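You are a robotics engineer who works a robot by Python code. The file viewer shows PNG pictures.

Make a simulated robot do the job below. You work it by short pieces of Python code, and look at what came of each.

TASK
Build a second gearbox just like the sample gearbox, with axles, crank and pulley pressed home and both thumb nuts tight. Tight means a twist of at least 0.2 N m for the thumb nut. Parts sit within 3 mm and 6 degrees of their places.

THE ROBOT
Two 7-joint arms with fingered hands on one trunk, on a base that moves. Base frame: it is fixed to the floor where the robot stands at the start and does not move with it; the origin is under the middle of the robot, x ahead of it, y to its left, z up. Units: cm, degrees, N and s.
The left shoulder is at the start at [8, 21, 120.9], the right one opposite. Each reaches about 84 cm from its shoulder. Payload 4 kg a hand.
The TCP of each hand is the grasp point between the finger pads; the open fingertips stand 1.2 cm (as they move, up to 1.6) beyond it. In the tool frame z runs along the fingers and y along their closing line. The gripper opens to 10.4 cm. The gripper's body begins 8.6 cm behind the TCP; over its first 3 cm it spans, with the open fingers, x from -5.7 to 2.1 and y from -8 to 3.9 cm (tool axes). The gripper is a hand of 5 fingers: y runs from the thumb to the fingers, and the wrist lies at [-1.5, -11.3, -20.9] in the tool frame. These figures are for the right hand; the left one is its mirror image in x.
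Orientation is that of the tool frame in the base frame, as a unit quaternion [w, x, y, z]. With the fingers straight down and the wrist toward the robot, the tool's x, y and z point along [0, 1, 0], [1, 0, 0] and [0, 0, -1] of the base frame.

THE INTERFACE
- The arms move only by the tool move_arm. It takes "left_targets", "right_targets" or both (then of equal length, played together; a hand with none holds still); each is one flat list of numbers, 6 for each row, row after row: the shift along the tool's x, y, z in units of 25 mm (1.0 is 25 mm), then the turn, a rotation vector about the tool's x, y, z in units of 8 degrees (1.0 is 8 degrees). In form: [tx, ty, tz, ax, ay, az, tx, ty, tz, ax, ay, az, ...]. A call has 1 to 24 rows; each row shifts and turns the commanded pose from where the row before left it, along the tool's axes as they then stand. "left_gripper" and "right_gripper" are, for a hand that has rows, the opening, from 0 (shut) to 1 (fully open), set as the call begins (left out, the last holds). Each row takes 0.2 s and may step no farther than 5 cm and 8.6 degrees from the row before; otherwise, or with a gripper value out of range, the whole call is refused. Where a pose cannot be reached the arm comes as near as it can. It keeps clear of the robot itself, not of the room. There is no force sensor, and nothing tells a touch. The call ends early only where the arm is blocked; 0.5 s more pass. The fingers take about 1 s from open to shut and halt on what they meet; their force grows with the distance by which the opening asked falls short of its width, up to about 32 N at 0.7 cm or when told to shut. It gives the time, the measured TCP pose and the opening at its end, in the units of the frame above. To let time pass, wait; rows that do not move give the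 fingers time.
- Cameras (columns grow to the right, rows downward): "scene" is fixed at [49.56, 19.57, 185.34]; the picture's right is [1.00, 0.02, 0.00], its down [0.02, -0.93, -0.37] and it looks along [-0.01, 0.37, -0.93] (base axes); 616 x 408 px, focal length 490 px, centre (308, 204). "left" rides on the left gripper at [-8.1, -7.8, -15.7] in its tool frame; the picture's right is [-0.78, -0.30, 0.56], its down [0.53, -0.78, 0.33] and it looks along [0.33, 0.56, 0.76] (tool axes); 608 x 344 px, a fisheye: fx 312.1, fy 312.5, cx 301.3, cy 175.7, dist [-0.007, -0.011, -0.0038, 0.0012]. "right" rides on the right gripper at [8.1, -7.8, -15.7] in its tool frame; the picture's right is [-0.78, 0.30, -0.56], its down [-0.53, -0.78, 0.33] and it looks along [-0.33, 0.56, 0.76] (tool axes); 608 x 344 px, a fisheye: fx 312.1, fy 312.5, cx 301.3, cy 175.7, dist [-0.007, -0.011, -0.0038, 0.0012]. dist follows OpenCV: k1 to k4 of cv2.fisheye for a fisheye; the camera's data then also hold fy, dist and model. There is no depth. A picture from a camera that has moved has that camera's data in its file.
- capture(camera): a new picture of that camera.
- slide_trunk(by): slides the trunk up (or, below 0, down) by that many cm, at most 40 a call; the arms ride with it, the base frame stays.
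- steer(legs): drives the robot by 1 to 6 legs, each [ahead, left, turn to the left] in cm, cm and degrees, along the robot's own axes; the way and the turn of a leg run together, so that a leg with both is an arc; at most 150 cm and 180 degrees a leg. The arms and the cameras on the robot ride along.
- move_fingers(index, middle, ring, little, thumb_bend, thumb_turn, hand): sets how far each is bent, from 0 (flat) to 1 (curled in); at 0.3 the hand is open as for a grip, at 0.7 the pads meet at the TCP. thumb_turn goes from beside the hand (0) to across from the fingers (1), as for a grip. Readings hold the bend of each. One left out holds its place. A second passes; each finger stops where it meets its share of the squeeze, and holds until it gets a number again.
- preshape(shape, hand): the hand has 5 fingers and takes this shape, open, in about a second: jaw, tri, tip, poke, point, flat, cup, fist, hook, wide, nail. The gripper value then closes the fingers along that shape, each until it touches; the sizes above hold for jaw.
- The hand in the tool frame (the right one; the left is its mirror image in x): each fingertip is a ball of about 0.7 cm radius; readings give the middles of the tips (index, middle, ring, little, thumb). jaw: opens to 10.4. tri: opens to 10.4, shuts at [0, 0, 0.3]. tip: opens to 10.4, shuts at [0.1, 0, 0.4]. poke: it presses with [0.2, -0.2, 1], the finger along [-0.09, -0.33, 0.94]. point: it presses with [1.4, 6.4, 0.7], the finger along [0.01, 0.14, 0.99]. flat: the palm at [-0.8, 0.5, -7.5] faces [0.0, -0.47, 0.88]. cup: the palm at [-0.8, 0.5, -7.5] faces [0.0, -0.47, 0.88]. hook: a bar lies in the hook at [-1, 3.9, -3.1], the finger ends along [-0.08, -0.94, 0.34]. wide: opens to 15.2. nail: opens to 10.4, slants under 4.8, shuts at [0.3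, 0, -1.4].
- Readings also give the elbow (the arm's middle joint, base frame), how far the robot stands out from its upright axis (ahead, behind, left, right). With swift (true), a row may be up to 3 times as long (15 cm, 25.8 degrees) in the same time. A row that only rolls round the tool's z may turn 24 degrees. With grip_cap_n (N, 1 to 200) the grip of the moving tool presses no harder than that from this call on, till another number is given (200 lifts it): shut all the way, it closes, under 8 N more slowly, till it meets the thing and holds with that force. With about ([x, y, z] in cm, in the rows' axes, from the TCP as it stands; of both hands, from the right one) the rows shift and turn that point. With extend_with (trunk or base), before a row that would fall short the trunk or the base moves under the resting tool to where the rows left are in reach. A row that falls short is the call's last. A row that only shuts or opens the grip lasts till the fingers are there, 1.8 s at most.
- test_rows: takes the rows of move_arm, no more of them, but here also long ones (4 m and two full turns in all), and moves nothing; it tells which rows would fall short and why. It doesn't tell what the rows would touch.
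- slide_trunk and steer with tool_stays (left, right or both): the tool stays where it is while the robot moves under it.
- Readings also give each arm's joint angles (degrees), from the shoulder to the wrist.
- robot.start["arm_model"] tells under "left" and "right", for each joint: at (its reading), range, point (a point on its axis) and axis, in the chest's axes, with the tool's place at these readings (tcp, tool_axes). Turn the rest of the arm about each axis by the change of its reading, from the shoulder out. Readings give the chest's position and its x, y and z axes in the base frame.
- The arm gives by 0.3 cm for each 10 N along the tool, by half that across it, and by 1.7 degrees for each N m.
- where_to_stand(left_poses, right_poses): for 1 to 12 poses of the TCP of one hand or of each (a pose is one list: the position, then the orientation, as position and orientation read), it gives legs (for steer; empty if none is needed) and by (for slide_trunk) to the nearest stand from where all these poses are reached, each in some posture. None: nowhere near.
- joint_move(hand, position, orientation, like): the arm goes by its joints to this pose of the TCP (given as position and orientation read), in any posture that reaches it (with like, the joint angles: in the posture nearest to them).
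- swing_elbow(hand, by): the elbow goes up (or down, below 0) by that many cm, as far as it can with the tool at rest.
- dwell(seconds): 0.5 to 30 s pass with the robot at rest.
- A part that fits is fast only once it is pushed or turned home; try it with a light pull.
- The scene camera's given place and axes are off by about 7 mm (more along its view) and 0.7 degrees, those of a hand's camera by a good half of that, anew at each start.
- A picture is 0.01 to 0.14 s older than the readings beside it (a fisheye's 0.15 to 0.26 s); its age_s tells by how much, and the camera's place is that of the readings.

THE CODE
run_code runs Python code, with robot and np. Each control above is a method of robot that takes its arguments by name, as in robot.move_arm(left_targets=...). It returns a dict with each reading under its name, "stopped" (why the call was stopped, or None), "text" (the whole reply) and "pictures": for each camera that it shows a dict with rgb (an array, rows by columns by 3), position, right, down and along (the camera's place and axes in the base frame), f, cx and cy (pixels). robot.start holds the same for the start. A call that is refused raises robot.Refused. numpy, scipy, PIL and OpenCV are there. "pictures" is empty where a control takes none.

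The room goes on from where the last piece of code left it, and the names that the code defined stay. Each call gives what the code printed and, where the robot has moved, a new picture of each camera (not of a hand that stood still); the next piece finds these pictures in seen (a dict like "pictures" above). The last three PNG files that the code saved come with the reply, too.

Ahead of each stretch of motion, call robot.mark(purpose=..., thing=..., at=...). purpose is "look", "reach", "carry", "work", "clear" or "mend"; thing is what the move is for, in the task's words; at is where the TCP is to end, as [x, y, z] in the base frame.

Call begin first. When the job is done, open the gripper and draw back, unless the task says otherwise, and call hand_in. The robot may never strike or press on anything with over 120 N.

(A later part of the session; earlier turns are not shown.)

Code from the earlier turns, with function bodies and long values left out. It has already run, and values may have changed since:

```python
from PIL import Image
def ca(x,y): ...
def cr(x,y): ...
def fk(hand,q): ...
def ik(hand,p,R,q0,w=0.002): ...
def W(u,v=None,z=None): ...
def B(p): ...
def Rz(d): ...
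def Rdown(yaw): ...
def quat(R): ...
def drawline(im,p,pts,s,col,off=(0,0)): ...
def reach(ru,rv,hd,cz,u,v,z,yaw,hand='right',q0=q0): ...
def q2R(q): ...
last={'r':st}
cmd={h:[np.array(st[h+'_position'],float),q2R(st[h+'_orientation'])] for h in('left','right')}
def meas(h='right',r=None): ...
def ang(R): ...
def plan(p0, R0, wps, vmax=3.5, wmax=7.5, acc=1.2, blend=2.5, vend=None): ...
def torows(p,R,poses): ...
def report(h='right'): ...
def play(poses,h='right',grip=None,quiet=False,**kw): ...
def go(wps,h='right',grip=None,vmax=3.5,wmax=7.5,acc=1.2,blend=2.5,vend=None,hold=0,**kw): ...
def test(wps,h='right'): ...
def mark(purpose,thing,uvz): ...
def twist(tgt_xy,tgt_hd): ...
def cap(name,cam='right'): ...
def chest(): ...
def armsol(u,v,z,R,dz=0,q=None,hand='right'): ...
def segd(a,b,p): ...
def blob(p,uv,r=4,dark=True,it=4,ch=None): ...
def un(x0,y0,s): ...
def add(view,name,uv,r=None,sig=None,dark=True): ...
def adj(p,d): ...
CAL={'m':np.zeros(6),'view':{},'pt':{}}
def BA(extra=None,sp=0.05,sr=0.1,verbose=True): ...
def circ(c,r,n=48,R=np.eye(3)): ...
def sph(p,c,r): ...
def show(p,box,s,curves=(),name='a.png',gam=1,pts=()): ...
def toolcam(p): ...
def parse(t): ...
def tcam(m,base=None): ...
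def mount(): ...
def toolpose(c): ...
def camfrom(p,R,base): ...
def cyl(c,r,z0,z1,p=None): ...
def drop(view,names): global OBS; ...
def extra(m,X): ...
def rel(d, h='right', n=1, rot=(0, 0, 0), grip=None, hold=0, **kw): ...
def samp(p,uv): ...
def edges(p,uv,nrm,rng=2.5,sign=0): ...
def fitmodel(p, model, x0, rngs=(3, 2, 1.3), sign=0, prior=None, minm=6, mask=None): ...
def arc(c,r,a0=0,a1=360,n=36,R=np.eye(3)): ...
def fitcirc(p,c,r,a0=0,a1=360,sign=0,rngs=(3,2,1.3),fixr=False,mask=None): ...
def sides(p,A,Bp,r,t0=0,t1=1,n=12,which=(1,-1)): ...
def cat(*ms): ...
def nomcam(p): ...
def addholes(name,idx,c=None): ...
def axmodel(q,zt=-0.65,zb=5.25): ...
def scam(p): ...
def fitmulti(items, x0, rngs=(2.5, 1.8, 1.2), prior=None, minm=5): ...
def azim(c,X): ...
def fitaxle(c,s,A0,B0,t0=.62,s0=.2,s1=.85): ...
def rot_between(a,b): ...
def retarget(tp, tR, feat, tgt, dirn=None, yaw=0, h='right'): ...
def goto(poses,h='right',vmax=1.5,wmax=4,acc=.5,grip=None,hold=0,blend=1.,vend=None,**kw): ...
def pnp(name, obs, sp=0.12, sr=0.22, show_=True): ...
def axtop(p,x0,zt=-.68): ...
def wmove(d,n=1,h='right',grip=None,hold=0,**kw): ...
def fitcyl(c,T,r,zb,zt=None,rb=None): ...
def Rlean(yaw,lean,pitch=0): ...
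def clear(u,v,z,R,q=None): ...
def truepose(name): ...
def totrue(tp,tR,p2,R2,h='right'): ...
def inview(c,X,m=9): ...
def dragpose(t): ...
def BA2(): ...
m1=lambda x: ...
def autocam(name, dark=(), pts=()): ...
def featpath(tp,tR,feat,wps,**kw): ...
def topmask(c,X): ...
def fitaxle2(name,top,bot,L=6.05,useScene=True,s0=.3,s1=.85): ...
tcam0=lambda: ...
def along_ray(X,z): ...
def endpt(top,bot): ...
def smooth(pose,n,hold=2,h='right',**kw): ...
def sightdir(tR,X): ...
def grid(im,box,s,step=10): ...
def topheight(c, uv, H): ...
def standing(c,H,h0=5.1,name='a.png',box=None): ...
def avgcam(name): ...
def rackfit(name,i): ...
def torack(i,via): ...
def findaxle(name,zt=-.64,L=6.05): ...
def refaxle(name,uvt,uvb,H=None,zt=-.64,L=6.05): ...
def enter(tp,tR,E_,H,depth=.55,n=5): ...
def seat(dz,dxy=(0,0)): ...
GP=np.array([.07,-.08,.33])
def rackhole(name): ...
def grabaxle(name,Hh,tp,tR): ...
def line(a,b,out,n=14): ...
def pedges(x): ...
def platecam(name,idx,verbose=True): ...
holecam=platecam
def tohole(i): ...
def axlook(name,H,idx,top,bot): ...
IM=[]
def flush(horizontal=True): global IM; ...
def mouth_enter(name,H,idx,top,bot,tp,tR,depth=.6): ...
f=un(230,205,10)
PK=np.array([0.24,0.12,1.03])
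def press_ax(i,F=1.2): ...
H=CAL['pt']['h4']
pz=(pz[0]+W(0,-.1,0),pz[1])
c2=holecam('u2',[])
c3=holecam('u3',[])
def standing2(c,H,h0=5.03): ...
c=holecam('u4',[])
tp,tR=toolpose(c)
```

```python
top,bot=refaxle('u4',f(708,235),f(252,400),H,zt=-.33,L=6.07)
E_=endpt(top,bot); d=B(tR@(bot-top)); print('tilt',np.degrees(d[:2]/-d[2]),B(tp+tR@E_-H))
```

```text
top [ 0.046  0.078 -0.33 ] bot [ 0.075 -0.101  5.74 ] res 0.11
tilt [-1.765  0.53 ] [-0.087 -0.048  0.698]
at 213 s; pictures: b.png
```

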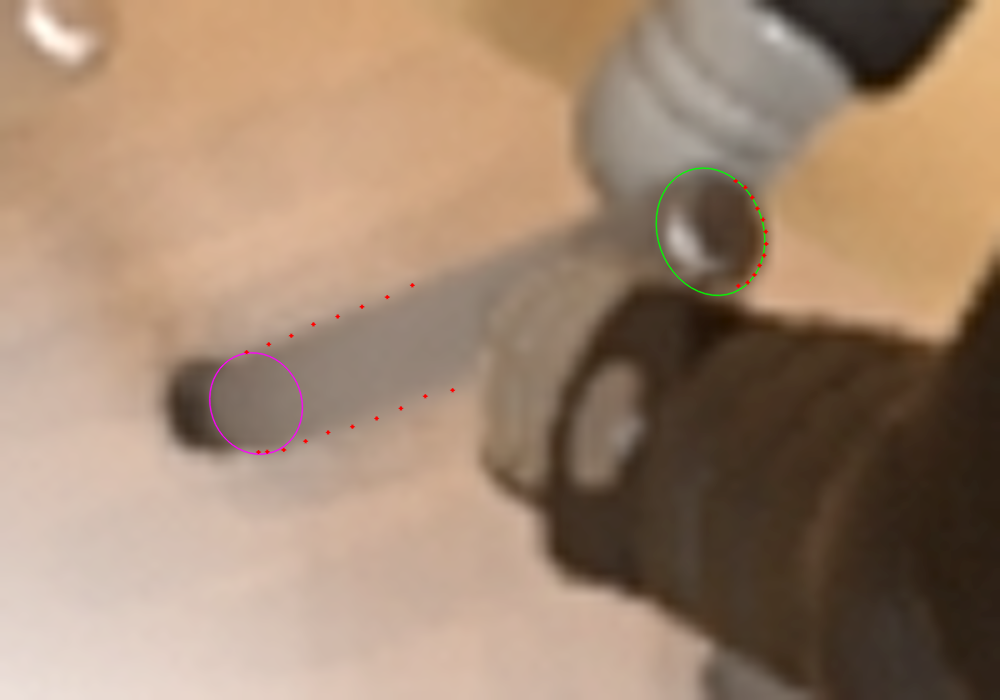

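```python
pz=retarget(tp,tR,E_,H+[0,0,.3],bot-top); mark('mend','axle',B(pz[0])); smooth(pz,4,hold=1); c,tp,tR=axlook('u5',H,[],top,bot)
out=mouth_enter('u6',H,[],top,bot,tp,tR); flush()
```

```text
t=213.7 right uvz [86.79  55.391 87.98 ] err [ 0.039 -0.168  0.16 ] rot err [-0.069 -0.016 -0.246] gap 0.63 stopped None
end-hole [-0.094 -0.01   0.28 ] along sight [ 0.014 -0.117] tilt [-0.026 -0.376]
end-hole [ 0.036 -0.07   0.149] along sight [ 0.094 -0.127] tilt [-0.007 -0.276]
t=216.2 right uvz [86.772 55.507 87.08 ] err [-0.019 -0.151  0.189] rot err [ 0.024  0.047 -0.15 ] gap 0.76 stopped None
[0.13, 0.87, 0.19] [0.01, -0.91, 0.17]
end-hole [ 0.028  0.096 -0.529] along sight [-0.178  0.298] tilt [ 0.017 -0.315]
at 216 s; pictures: scene, right, a.png
```

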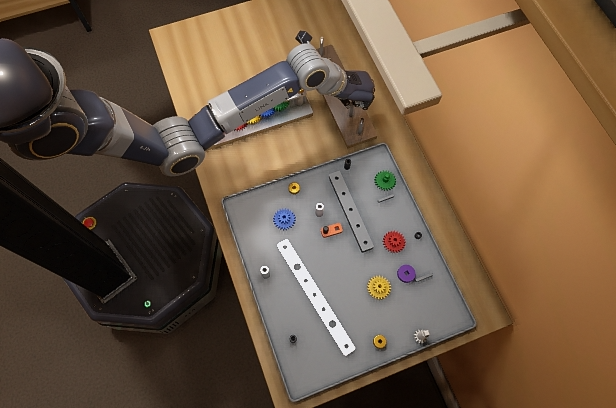

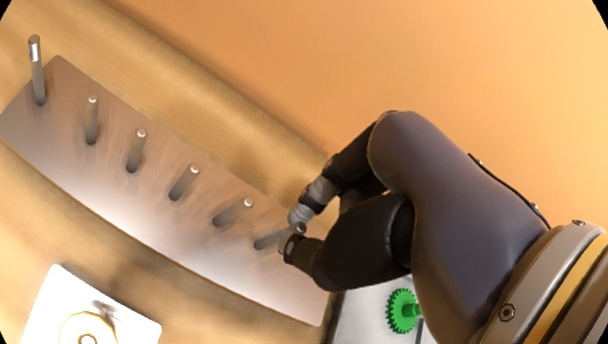

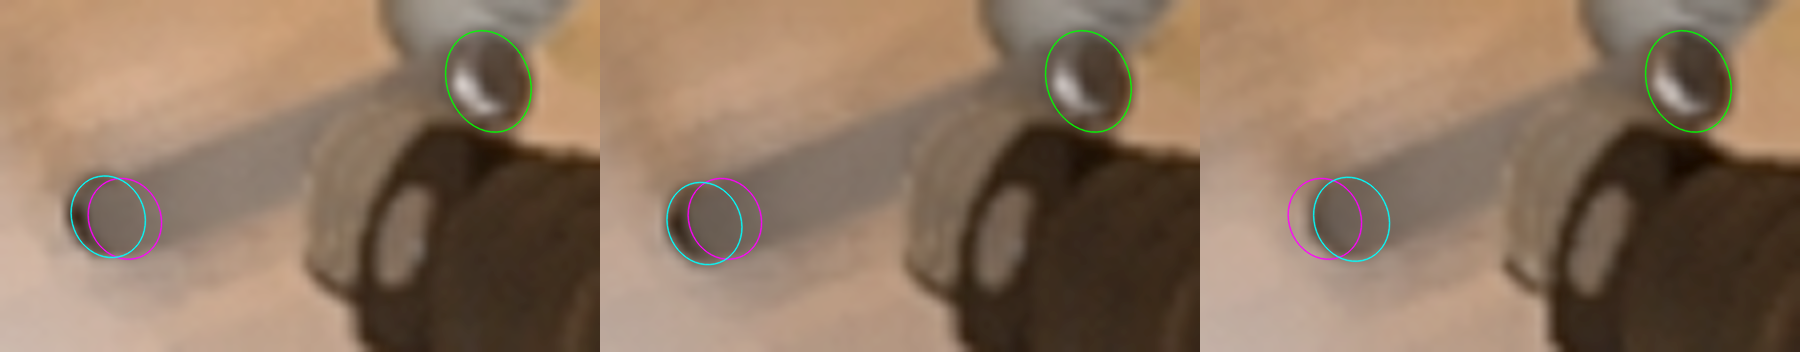

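```python
seat(.85,(-.05,-.12))
h=B(H); t=B(cmd['right'][0]); mark('reach','axle',(h[0]-.2,h[1]-.2,89.6)); go([(t[0],t[1],88.2,0),(h[0]-.2,h[1]-.2,89.4,0)],blend=.8,quiet=True)
r=robot.preshape(shape='poke',hand='right'); last['r']=r
r=go([(h[0]-.2,h[1]-.2,88.25,0)],vmax=.3,hold=2); print(r['right_fingertips'][0])
cap('u7'); c=holecam('u7',[]); tp,tR=toolpose(c); off=tp+tR@PK-H-[0,0,5.2]; print('tip-top',B(off))
show(c,(240,200,320,265),10,[circ(H+[0,0,5.08],.39),sph(c,tp+tR@(PK-[0,0,.7]),.65)],gam=.7);
```

```text
t=217.4 right uvz [86.912 55.267 86.45 ] err [ 0.171 -0.271  0.409] rot err [-0.099 -0.177 -0.31 ] gap 0.8 stopped None
t=223.0 right uvz [86.684 55.024 88.29 ] err [-0.012 -0.177  0.04 ] rot err [ 0.223 -0.126 -0.238] gap 0.0 stopped None
[0.15, -0.19, 0.27]
platecam u7 [-0.024  0.013  0.066 -0.083  0.032  0.043] med 0.08
tip-top [-0.033 -0.247  0.277]
at 223 s; pictures: scene, right, a.png
```

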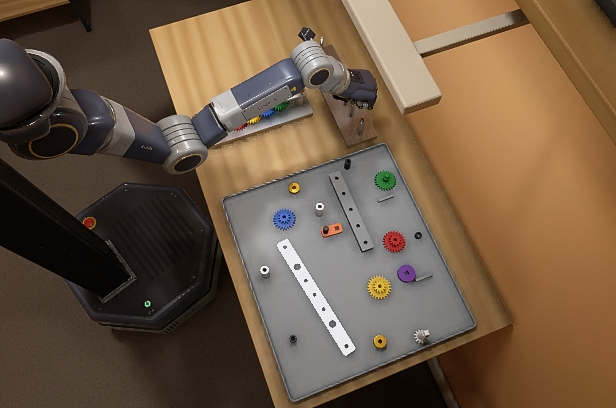

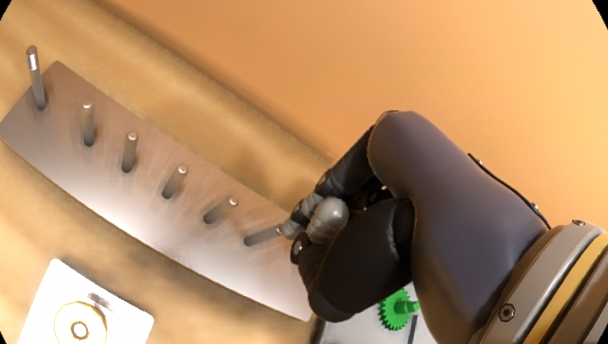

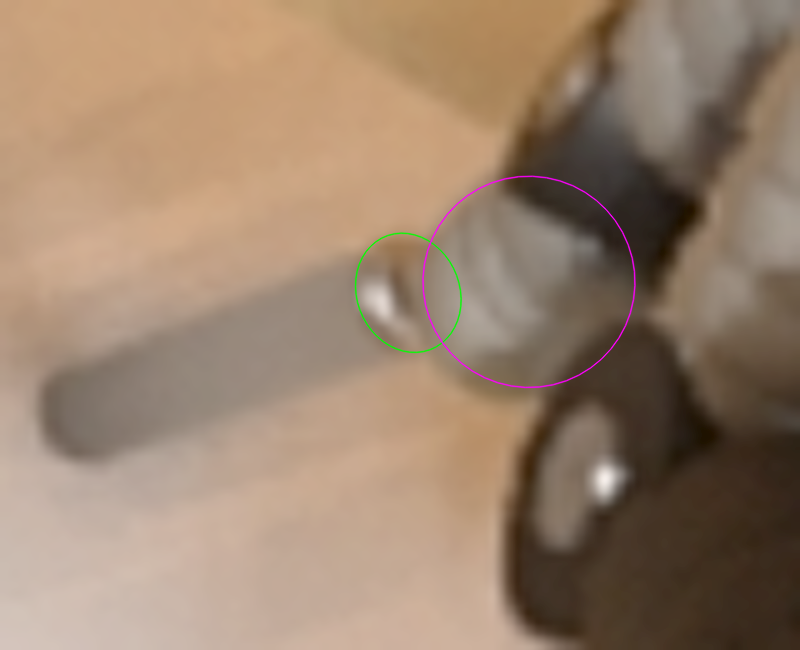

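```python
p0=cmd['right'][0]; mark('work','axle',B(p0)+[.12,.15,-1.65])
r=play([(p0+W(.12*a,.15*a,-b),cmd['right'][1]) for a,b in ((.6,.03),(1,.1),(1,.35),(1,.75),(1,1.2),(1,1.55),(1,1.65),(1,1.65))]); print(r['right_fingertips'][0])
cap('u8'); c=holecam('u8',[]); tp,tR=toolpose(c); print('  pressed: tcp',B(tp-H))
show(c,(240,200,320,265),10,[circ(H+[0,0,5.08],.39),sph(c,H+[0,0,5.8],.65)],gam=.7);
```

```text
t=225.1 right uvz [87.32  55.209 87.87 ] err [ 0.503 -0.142  1.27 ] rot err [ 0.61  -1.109 -0.238] gap 0.0 stopped None
[0.35, -0.42, 0.12]
platecam u8 [-0.041  0.069 -0.022 -0.183 -0.02   0.058] med 0.10
  pressed: tcp [ 0.252 -0.188  6.   ]
at 225 s; pictures: scene, right, a.png
```

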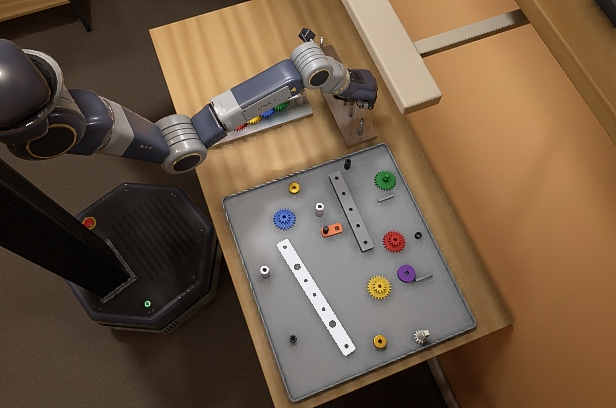

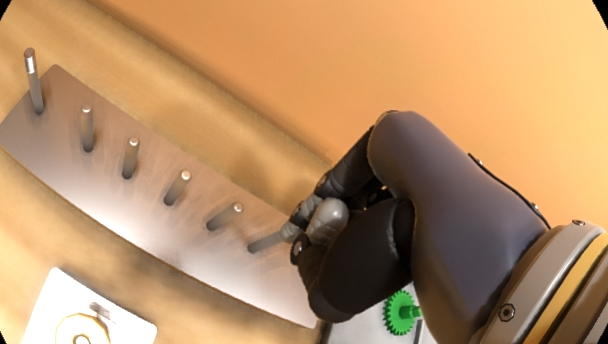

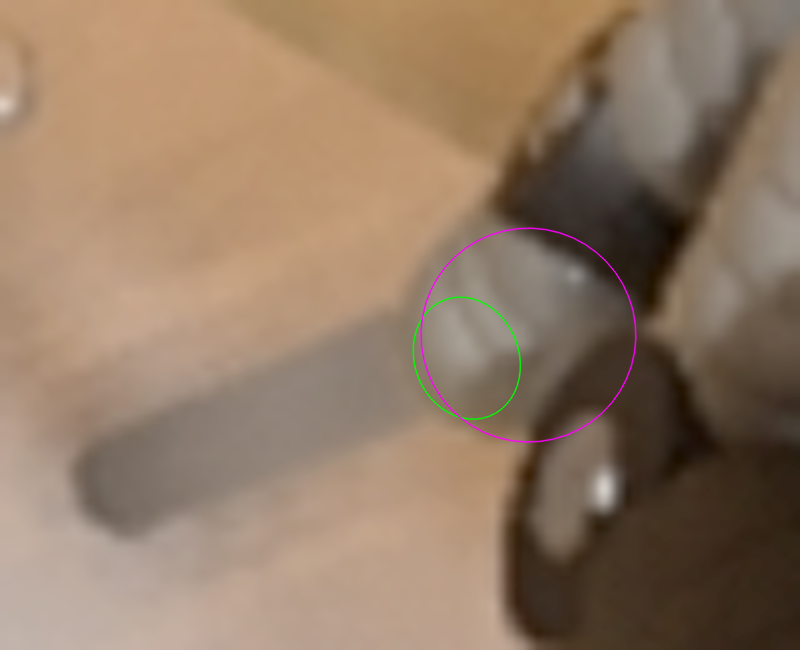

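```python
h=B(H); mark('clear','axle',(h[0],h[1],89.4)); t=B(cmd['right'][0]); go([(t[0],t[1],88.3,0),(h[0],h[1],89.4,0)],blend=.8,quiet=True)
r=robot.preshape(shape='tip',hand='right'); last['r']=r
mark('reach','axle',(h[0],h[1],86.3)); r=go([(h[0],h[1]+.05,88.0,0)],grip=0.19,vmax=.4,hold=1)
cap('u9'); c=holecam('u9',[]); tp,tR=toolpose(c); print(standing2(c,H),B(tp-H))
show(c,(240,200,320,265),10,[circ(H+[0,0,5.08],.39)],gam=.7);
```

```text
t=228.7 right uvz [86.975 55.316 88.11 ] err [ 0.078 -0.135  0.11 ] rot err [ 0.318 -0.062 -0.079] gap 2.54 stopped None
platecam u9 [ 0.049  0.038  0.031 -0.13   0.123  0.104] med 0.09
(array([ 5.087, -0.019]), 16, np.float64(0.090290122378176), np.float64(156.83674940462677)) [ 0.087 -0.217  6.287]
at 229 s; pictures: scene, right, a.png
```

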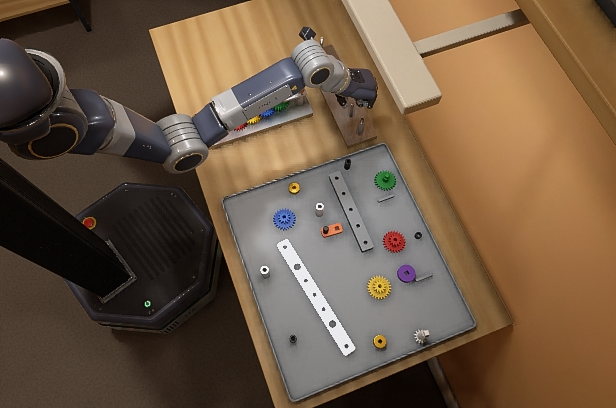

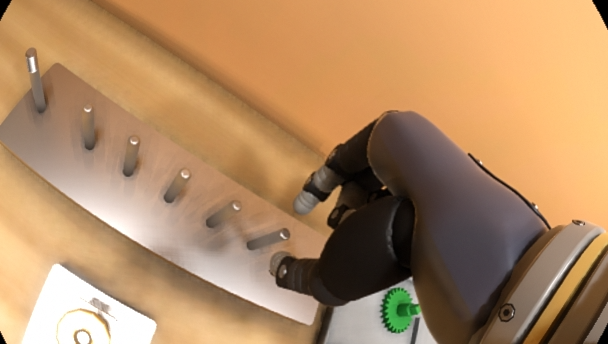

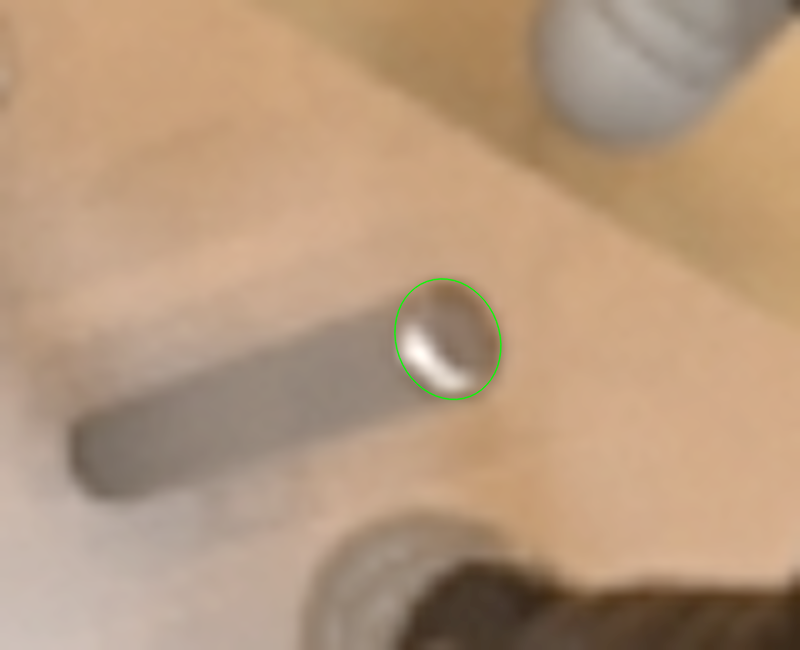

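```python
def pull_ax(i,tp,tR,nm,cap_=3):
    H=CAL['pt']['h%d'%i]
    pz=retarget(tp,tR,GP,H+[0,0,4.3]); mark('reach','axle',B(pz[0])); smooth(pz,4,hold=0,quiet=True)
    mark('work','axle',B(pz[0])+[0,0,.4]); r=wmove((0,0,0),1,grip=0,grip_cap_n=cap_,hold=1)
    cap(nm+'a'); c2=holecam(nm+'a',[],False)
    r=wmove((0,0,.4),3,hold=1); cap(nm+'b'); c3=holecam(nm+'b',[],False)
    print(i,B(toolpose(c2)[0]-H),B(toolpose(c3)[0]-H),standing2(c2,H,5.1),standing2(c3,H,5.25))
    IM.extend([show(cc,(240,200,325,265),7,[circ(H+[0,0,5.08],.39),circ(H,.4)],gam=.7,name=None) for cc in (c2,c3)])
pull_ax(4,tp,tR,'v4'); flush()
```

```text
t=231.2 right uvz [86.953 55.369 86.48 ] err [ 0.066 -0.221  0.138] rot err [ 0.318 -0.062 -0.079] gap 0.32 stopped None
t=232.2 right uvz [86.998 55.372 86.66 ] err [ 0.111 -0.218 -0.082] rot err [ 0.318 -0.062 -0.079] gap 0.32 stopped None
4 [ 0.043 -0.076  4.611] [0.076 0.015 4.913] (array([ 5.14 , -0.001]), 16, np.float64(0.054523434547391586), np.float64(156.5018491868316)) (array([5.289, 0.092]), 16, np.float64(0.058530075569971876), np.float64(156.06815697078906))
at 232 s; pictures: scene, right, a.png
```

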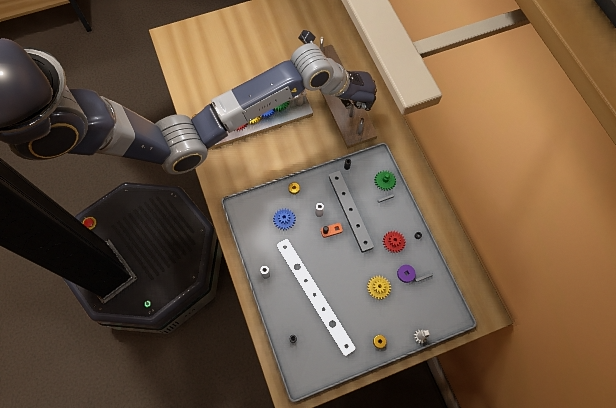

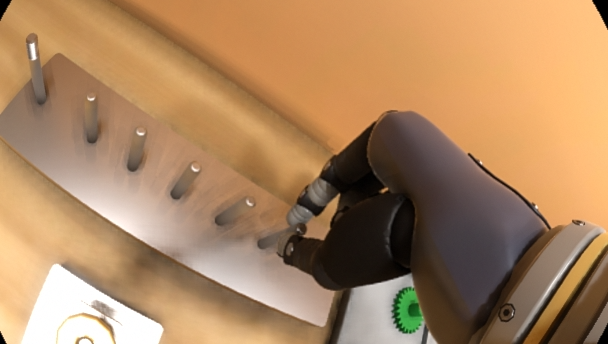

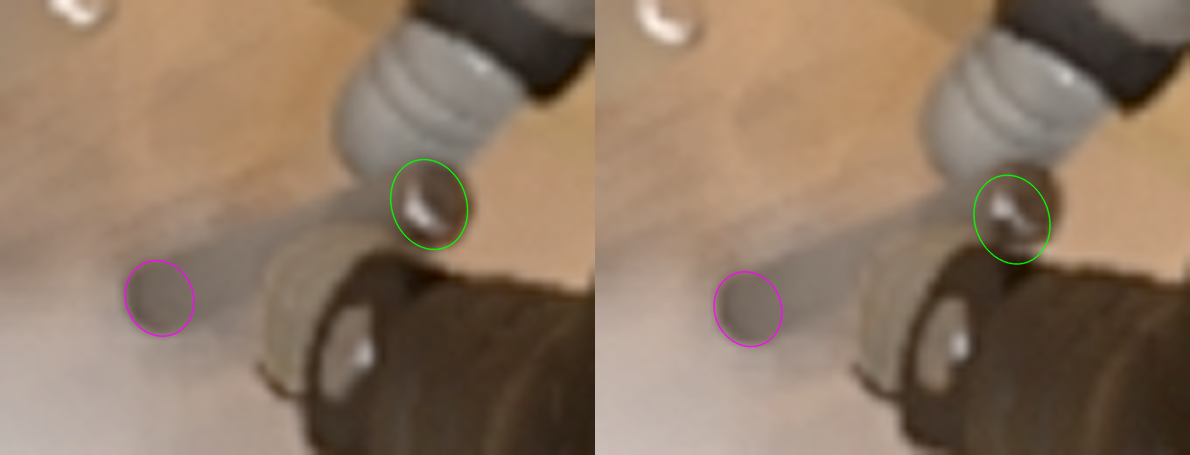

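```python
mark('work','axle',B(cmd['right'][0])+[0,0,.4]); r=wmove((0,0,.4),3,hold=1); cap('v4c'); c3=holecam('v4c',[],False)
print(B(toolpose(c3)[0]-H),standing2(c3,H,5.25),standing2(c3,H,5.6))
IM.extend([show(cc,(240,200,325,265),7,[circ(H+[0,0,5.08],.39),circ(H,.4)],gam=.7,name=None) for cc in (CAL['C']['v4b'],c3)]); flush()
```

```text
t=233.5 right uvz [86.875 55.389 87.2  ] err [-0.012 -0.201  0.058] rot err [ 0.318 -0.062 -0.079] gap 0.26 stopped None
[ 0.032 -0.001  5.432] (array([5.734, 0.059]), 16, np.float64(0.04932562940040104), np.float64(156.46320156771753)) (array([5.712, 0.058]), 16, np.float64(0.05539129837326811), np.float64(156.46320156771753))
at 233 s; pictures: scene, right, a.png
```

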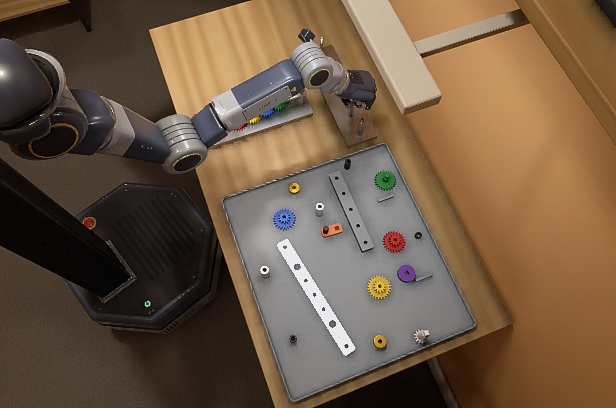

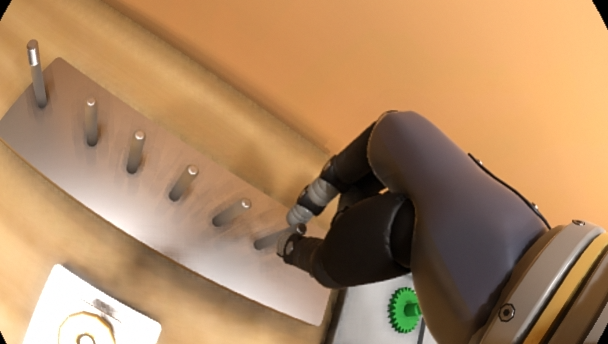

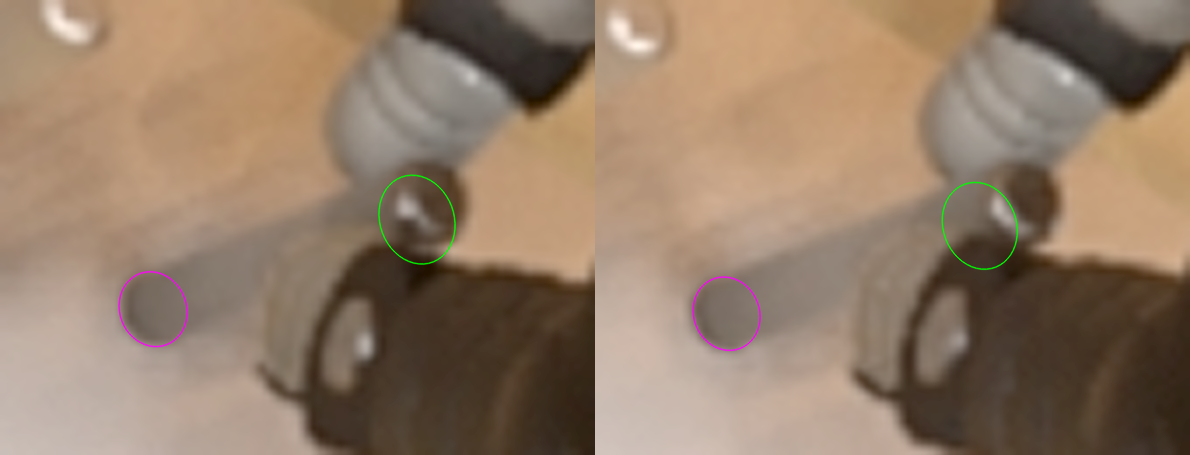

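```python
p0=cmd['right'][0].copy(); mark('mend','axle',B(p0)+[0,0,3.2]); r=smooth((p0+[0,0,3.2],cmd['right'][1]),6,hold=0,grip=0,grip_cap_n=8)
mark('mend','axle',B(p0)+[0,0,1.3]); r=smooth((p0+[0,0,1.3],cmd['right'][1]),4,hold=1)
cap('w4'); c=holecam('w4',[]); tp,tR=toolpose(c); print(B(tp-H))
show(c,(230,205,330,275),10,[circ(H,.4)],gam=.8);
```

```text
t=235.1 right uvz [87.074 55.374 90.43 ] err [ 0.187 -0.216  0.088] rot err [ 0.318 -0.062 -0.079] gap 0.45 stopped None
t=236.5 right uvz [86.814 55.317 88.54 ] err [-0.074 -0.273  0.098] rot err [ 0.318 -0.062 -0.079] gap 0.45 stopped None
platecam w4 [ 0.023 -0.021  0.021 -0.041  0.064  0.138] med 0.09
[-0.028 -0.07   6.765]
at 237 s; pictures: scene, right, a.png
```

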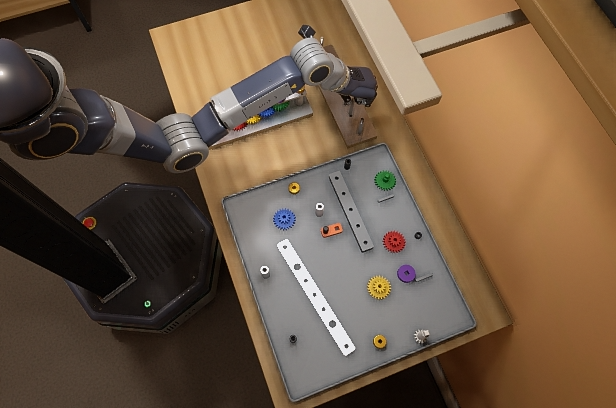

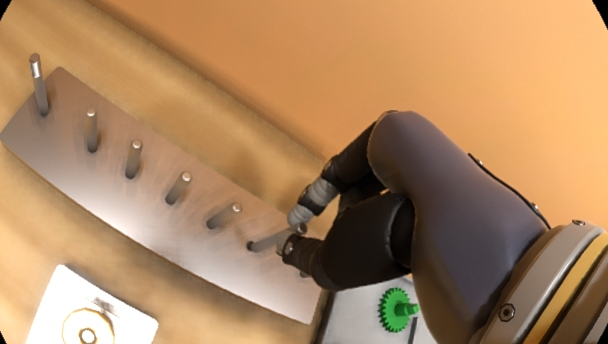

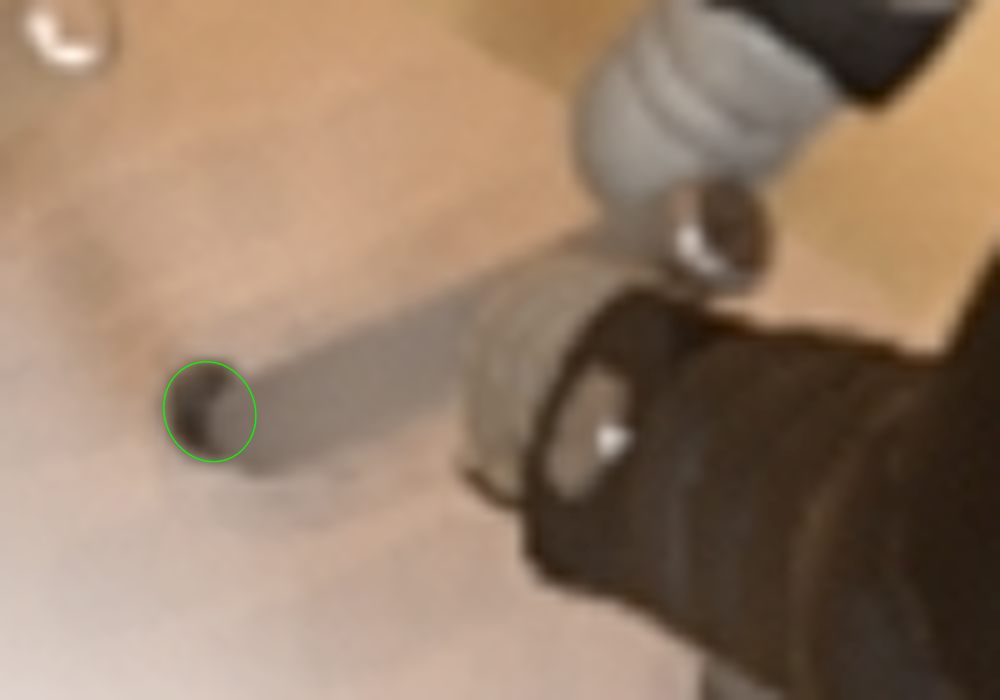

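```python
top,bot=refaxle('w4',f(715,235),f(250,420),H,zt=-.38,L=6.07)
E_=endpt(top,bot); d=B(tR@(bot-top)); print('tilt',np.degrees(d[:2]/-d[2]),B(tp+tR@E_-H))
pz=retarget(tp,tR,E_,H+[0,0,.35],bot-top); mark('mend','axle',B(pz[0])); smooth(pz,4,hold=1); c,tp,tR=axlook('w5',H,[],top,bot)
out=mouth_enter('w6',H,[],top,bot,tp,tR); flush()
```

```text
top [ 0.016  0.053 -0.38 ] bot [-0.008 -0.271  5.69 ] res 0.10
tilt [-2.944  0.121] [-0.294 -0.044  0.944]
t=237.6 right uvz [86.967 55.536 88.08 ] err [ 0.086 -0.107  0.226] rot err [ 0.224  0.113 -0.314] gap 0.36 stopped None
end-hole [0.078 0.073 0.364] along sight [ 0.224 -0.064] tilt [-0.213 -0.166]
end-hole [ 0.009 -0.061  0.106] along sight [ 0.052 -0.1  ] tilt [-0.162 -0.077]
t=240.0 right uvz [86.858 55.374 86.97 ] err [ 0.077 -0.267  0.086] rot err [ 0.224  0.113 -0.314] gap 0.4 stopped None
[0.06, 0.88, 0.47] [0.15, -0.94, 0.28]
end-hole [ 0.058  0.044 -0.59 ] along sight [-0.18   0.265] tilt [-0.125 -0.034]
at 240 s; pictures: scene, right, b.png, a.png
```

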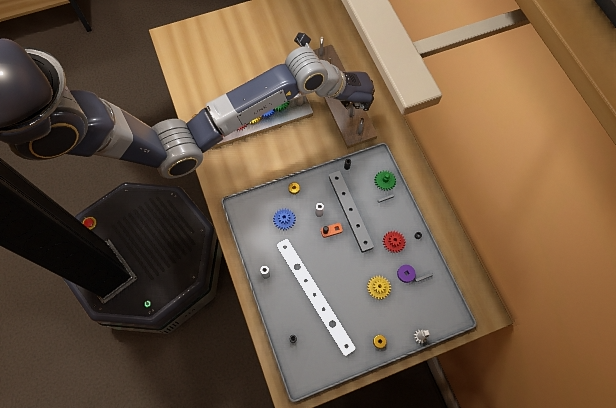

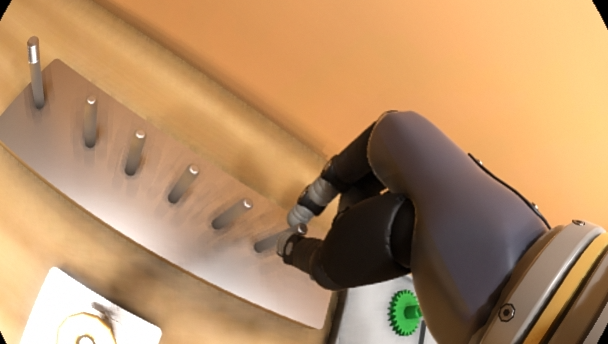

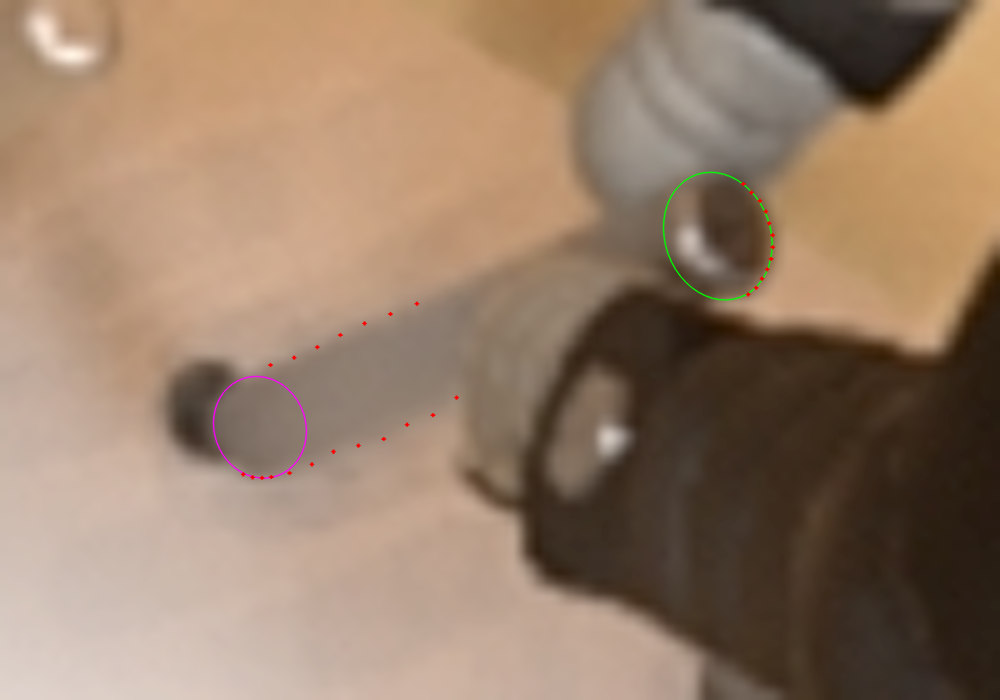

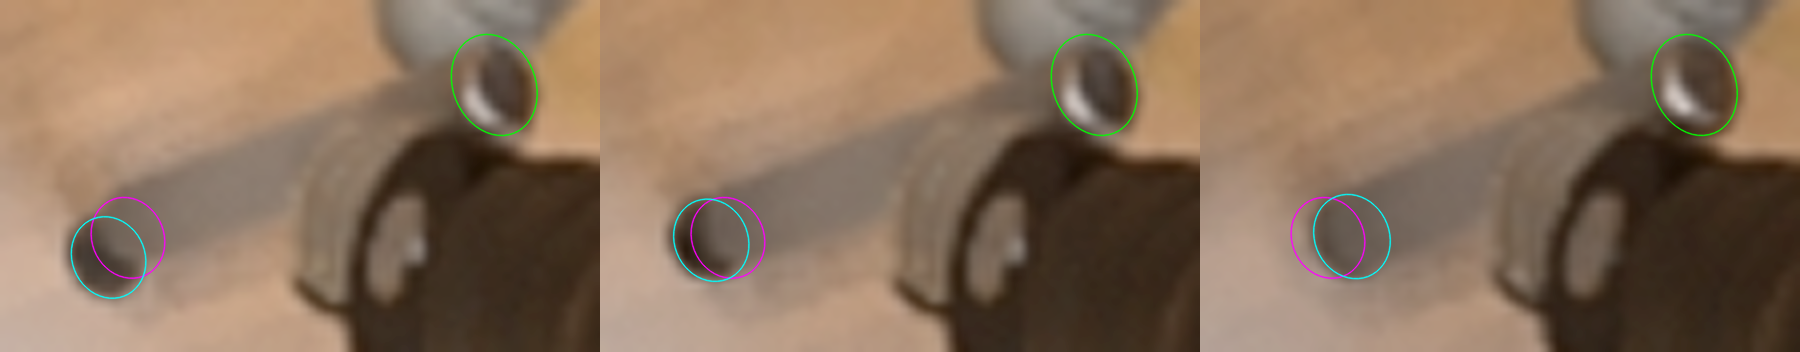

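```python
mark('work','axle',B(cmd['right'][0])+[-.1,-.04,-.9])
for j,d in enumerate([(-.05,-.03,-.4),(-.02,0,-.25),(-.04,0,-.25)]):
    r=wmove(d,2,hold=1); cap('w7%d'%j); cc=holecam('w7%d'%j,[],False); tp,tR=toolpose(cc)
    print(j,'cmd z %.2f'%(cmd['right'][0][2]-81.8),'tcp',B(tp-H),'top',B(tp+tR@top-H),standing2(cc,H,5.2)[:3])
    IM.append(show(cc,(240,200,325,265),6,[circ(H+[0,0,5.08],.39),circ(H,.4),circ(tp+tR@top,.39)],gam=.7,name=None))
flush()
```

```text
t=240.6 right uvz [86.786 55.436 86.56 ] err [ 0.055 -0.175  0.076] rot err [ 0.224  0.113 -0.314] gap 0.4 stopped None
0 cmd z 4.68 tcp [0.004 0.004 4.902] top [0.038 0.018 5.285] (array([5.275, 0.017]), 16, np.float64(0.0768765757917123))
t=241.6 right uvz [86.877 55.313 86.37 ] err [ 0.165 -0.298  0.136] rot err [ 0.189 -0.046 -0.155] gap 0.4 stopped None
1 cmd z 4.43 tcp [-0.109 -0.025  4.642] top [-0.075 -0.01   5.024] (array([ 5.018, -0.106]), 16, np.float64(0.045344431834613785))
t=242.6 right uvz [86.758 55.393 86.3  ] err [ 0.087 -0.218  0.316] rot err [ 0.254 -0.141 -0.153] gap 0.45 stopped None
2 cmd z 4.18 tcp [-0.174 -0.074  4.517] top [-0.142 -0.06   4.899] (array([ 4.957, -0.121]), 16, np.float64(0.09921667592505737))
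at 243 s; pictures: scene, right, a.png
```

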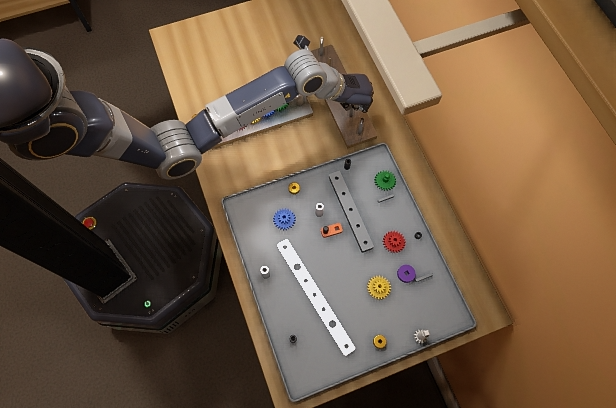

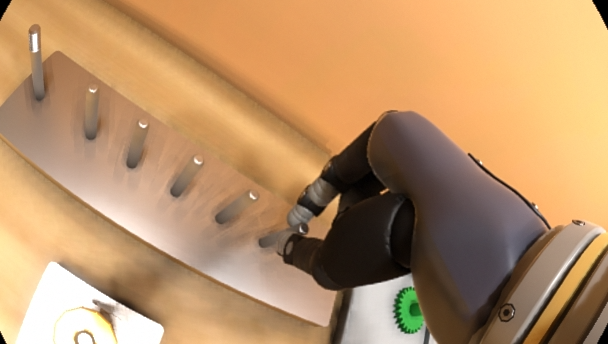

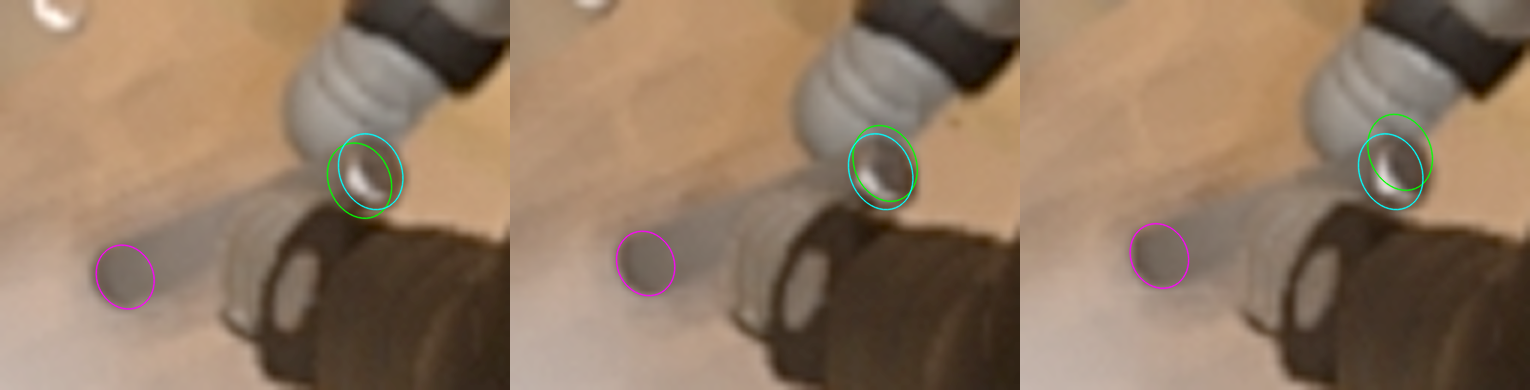

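```python
mark('clear','axle',B(cmd['right'][0])); r=wmove((0.08,0.03,.1),1,grip=0.19,quiet=True)
h=B(CAL['pt']['h3']); mark('reach','axle',(h[0],h[1],86.3)); r=go([(h[0],h[1]-1.5,86.5,0),(h[0],h[1]+.1,86.3,0)],vmax=1,acc=.4,hold=1,vend=.2)
H=CAL['pt']['h3']; cap('x1'); c=holecam('x1',[]); tp,tR=toolpose(c); print(B(tp-H),standing2(c,H),'axle in tool',tR.T@(H+[0,0,4.3]-tp))
show(c,(240,200,325,265),8,[circ(H+[0,0,5.08],.39),circ(H,.4)],gam=.7);
```

```text
t=244.8 right uvz [86.977 59.004 86.27 ] err [ 0.103 -0.097 -0.03 ] rot err [-0.285 -0.192 -0.238] gap 1.93 stopped None
platecam x1 [ 0.195  0.109  0.001 -0.122  0.122  0.063] med 0.10
[ 0.065 -0.284  4.655] (array([4.974, 0.023]), 16, np.float64(0.1562986154109428), np.float64(156.6365325187919)) axle in tool [ 0.285 -0.068  0.353]
at 245 s; pictures: scene, right, a.png
```

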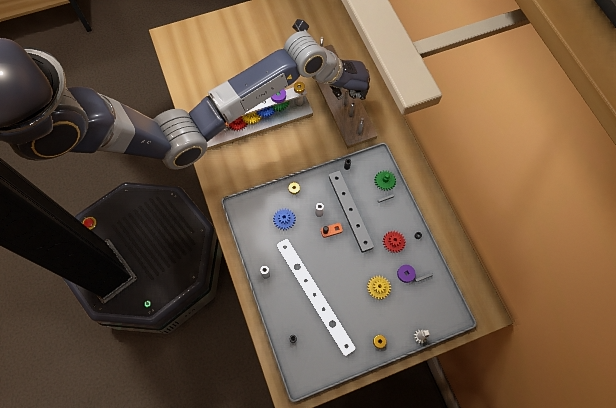

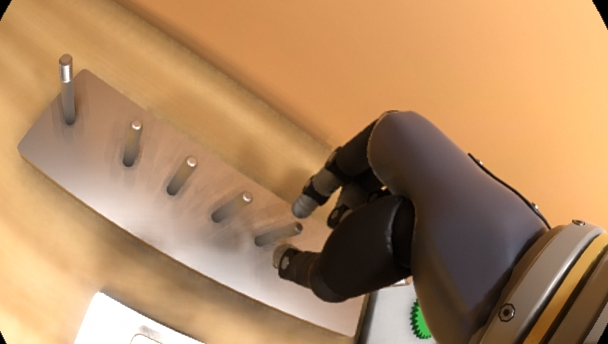

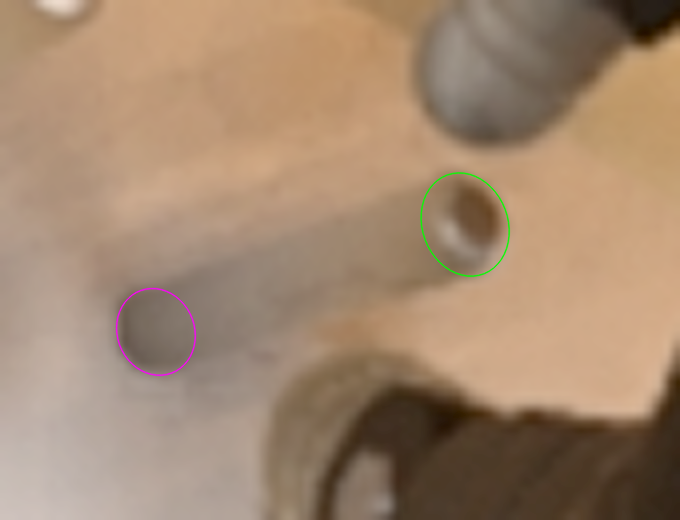

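```python
mark('work','axle',B(cmd['right'][0])+[0,.2,.6]); r=wmove((0,.2,0),1,quiet=True); r=wmove((0,0,0),1,grip=0,grip_cap_n=1.5,hold=1)
cap('x2'); c2=holecam('x2',[],False)
r=wmove((0,0,.6),4,hold=1); cap('x3'); c3=holecam('x3',[],False)
print(B(toolpose(c2)[0]-H),B(toolpose(c3)[0]-H),standing2(c2,H,5.1),standing2(c3,H,5.2),standing2(c3,H,5.6))
IM.extend([show(cc,(240,200,325,265),7,[circ(H+[0,0,5.08],.39),circ(H,.4)],gam=.7,name=None) for cc in (c2,c3)]); flush()
```

```text
t=247.1 right uvz [87.037 59.153 86.49 ] err [ 0.162 -0.148  0.19 ] rot err [-0.126 -0.223 -0.238] gap 0.23 stopped None
t=248.9 right uvz [86.92  59.103 87.16 ] err [ 0.045 -0.198  0.26 ] rot err [-0.126 -0.223 -0.238] gap 0.23 stopped None
[0.107 0.094 4.645] [0.046 0.137 5.244] (array([ 5.002, -0.016]), 13, np.float64(0.09988467848046055), np.float64(155.31683918315966)) (array([ 5.085, -0.05 ]), 13, np.float64(0.11155899234295974), np.float64(155.48428271263802)) (array([5.15 , 0.061]), 12, np.float64(0.16891905371640026), np.float64(155.48428271263802))
at 249 s; pictures: scene, right, a.png
```

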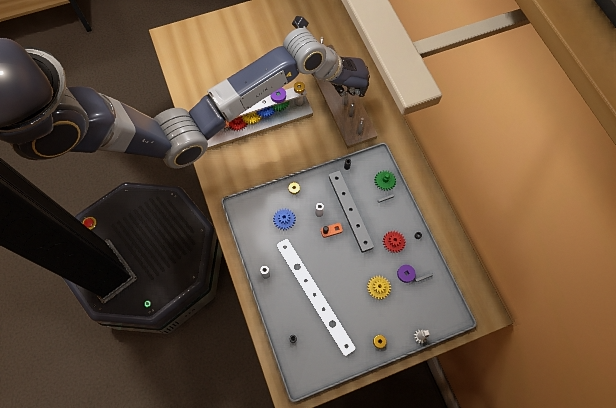

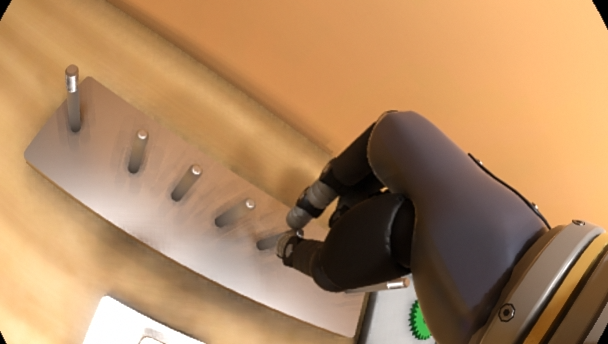

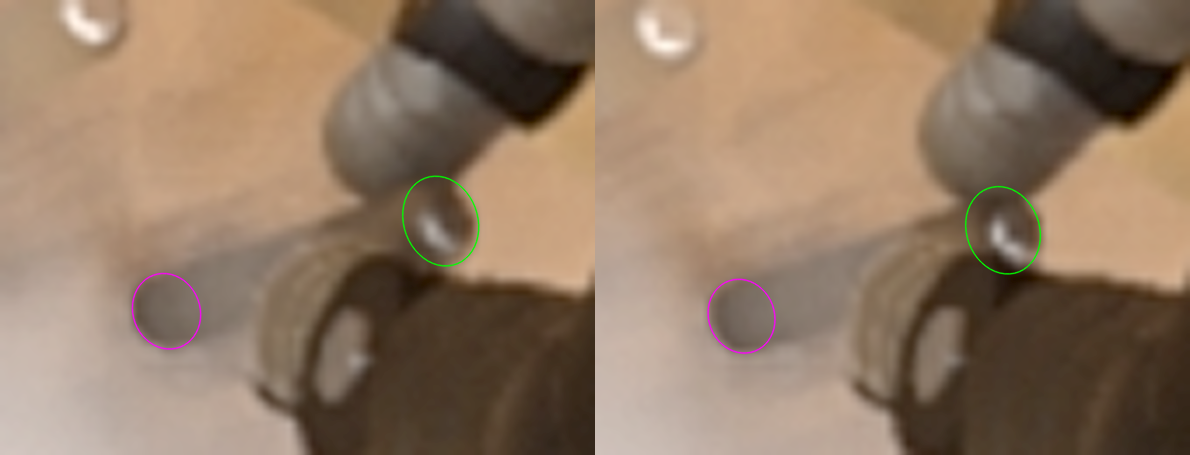

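```python
def light_pull(i,nm,first=False):
    H=CAL['pt']['h%d'%i]; h=B(H); t=B(cmd['right'][0])
    mark('reach','axle',(h[0],h[1],86.3)); r=wmove((0,0,0),1,grip=0.19,quiet=True)
    r=go([(h[0],h[1]-1.3*np.sign(h[1]-t[1]),86.6,0),(h[0]-.03,h[1]+.15,86.3,0)],vmax=1,acc=.4,vend=.2,quiet=True)
    cap(nm+'o'); c=holecam(nm+'o',[],False); tp,tR=toolpose(c); X=tR.T@(H+[0,0,4.3]-tp); print(i,'axle in tool',X)
    d=np.r_[X[:2]-GP[:2],0]
    if np.linalg.norm(d)>.5: print('abort'); return False
    mark('work','axle',B(cmd['right'][0])+[0,0,.6])
    r=play([(cmd['right'][0]+cmd['right'][1]@d*(np.linalg.norm(d)>.1),cmd['right'][1])]*2,grip=0,grip_cap_n=1.5,quiet=True)
    r=wmove((0,0,0),1,quiet=True)
    cap(nm+'a'); c2=holecam(nm+'a',[],False)
    r=wmove((0,0,.6),4,hold=1); cap(nm+'b'); c3=holecam(nm+'b',[],False)
    print(B(toolpose(c2)[0]-H),B(toolpose(c3)[0]-H),[o and o[:3] for o in (standing2(c2,H,5.1),standing2(c3,H,5.2),standing2(c3,H,5.6))])
    IM.extend([show(cc,(240,200,325,265),7,[circ(H+[0,0,5.08],.39),circ(H,.4)],gam=.7,name=None) for cc in (c2,c3)]); return True
light_pull(2,'y2'); flush()
```

```text
2 axle in tool [ 0.053 -0.07   0.328]
t=254.8 right uvz [86.973 62.652 87.06 ] err [ 0.15  -0.102  0.16 ] rot err [-0.031 -0.159 -0.238] gap 0.29 stopped None
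[ 0.026 -0.036  4.602] [ 0.057 -0.034  5.246] [(array([5.051, 0.052]), 12, np.float64(0.10872640102823479)), (array([5.179, 0.104]), 12, np.float64(0.09938294323300584)), (array([5.179, 0.104]), 12, np.float64(0.09938292897179997))]
at 255 s; pictures: scene, right, a.png
```

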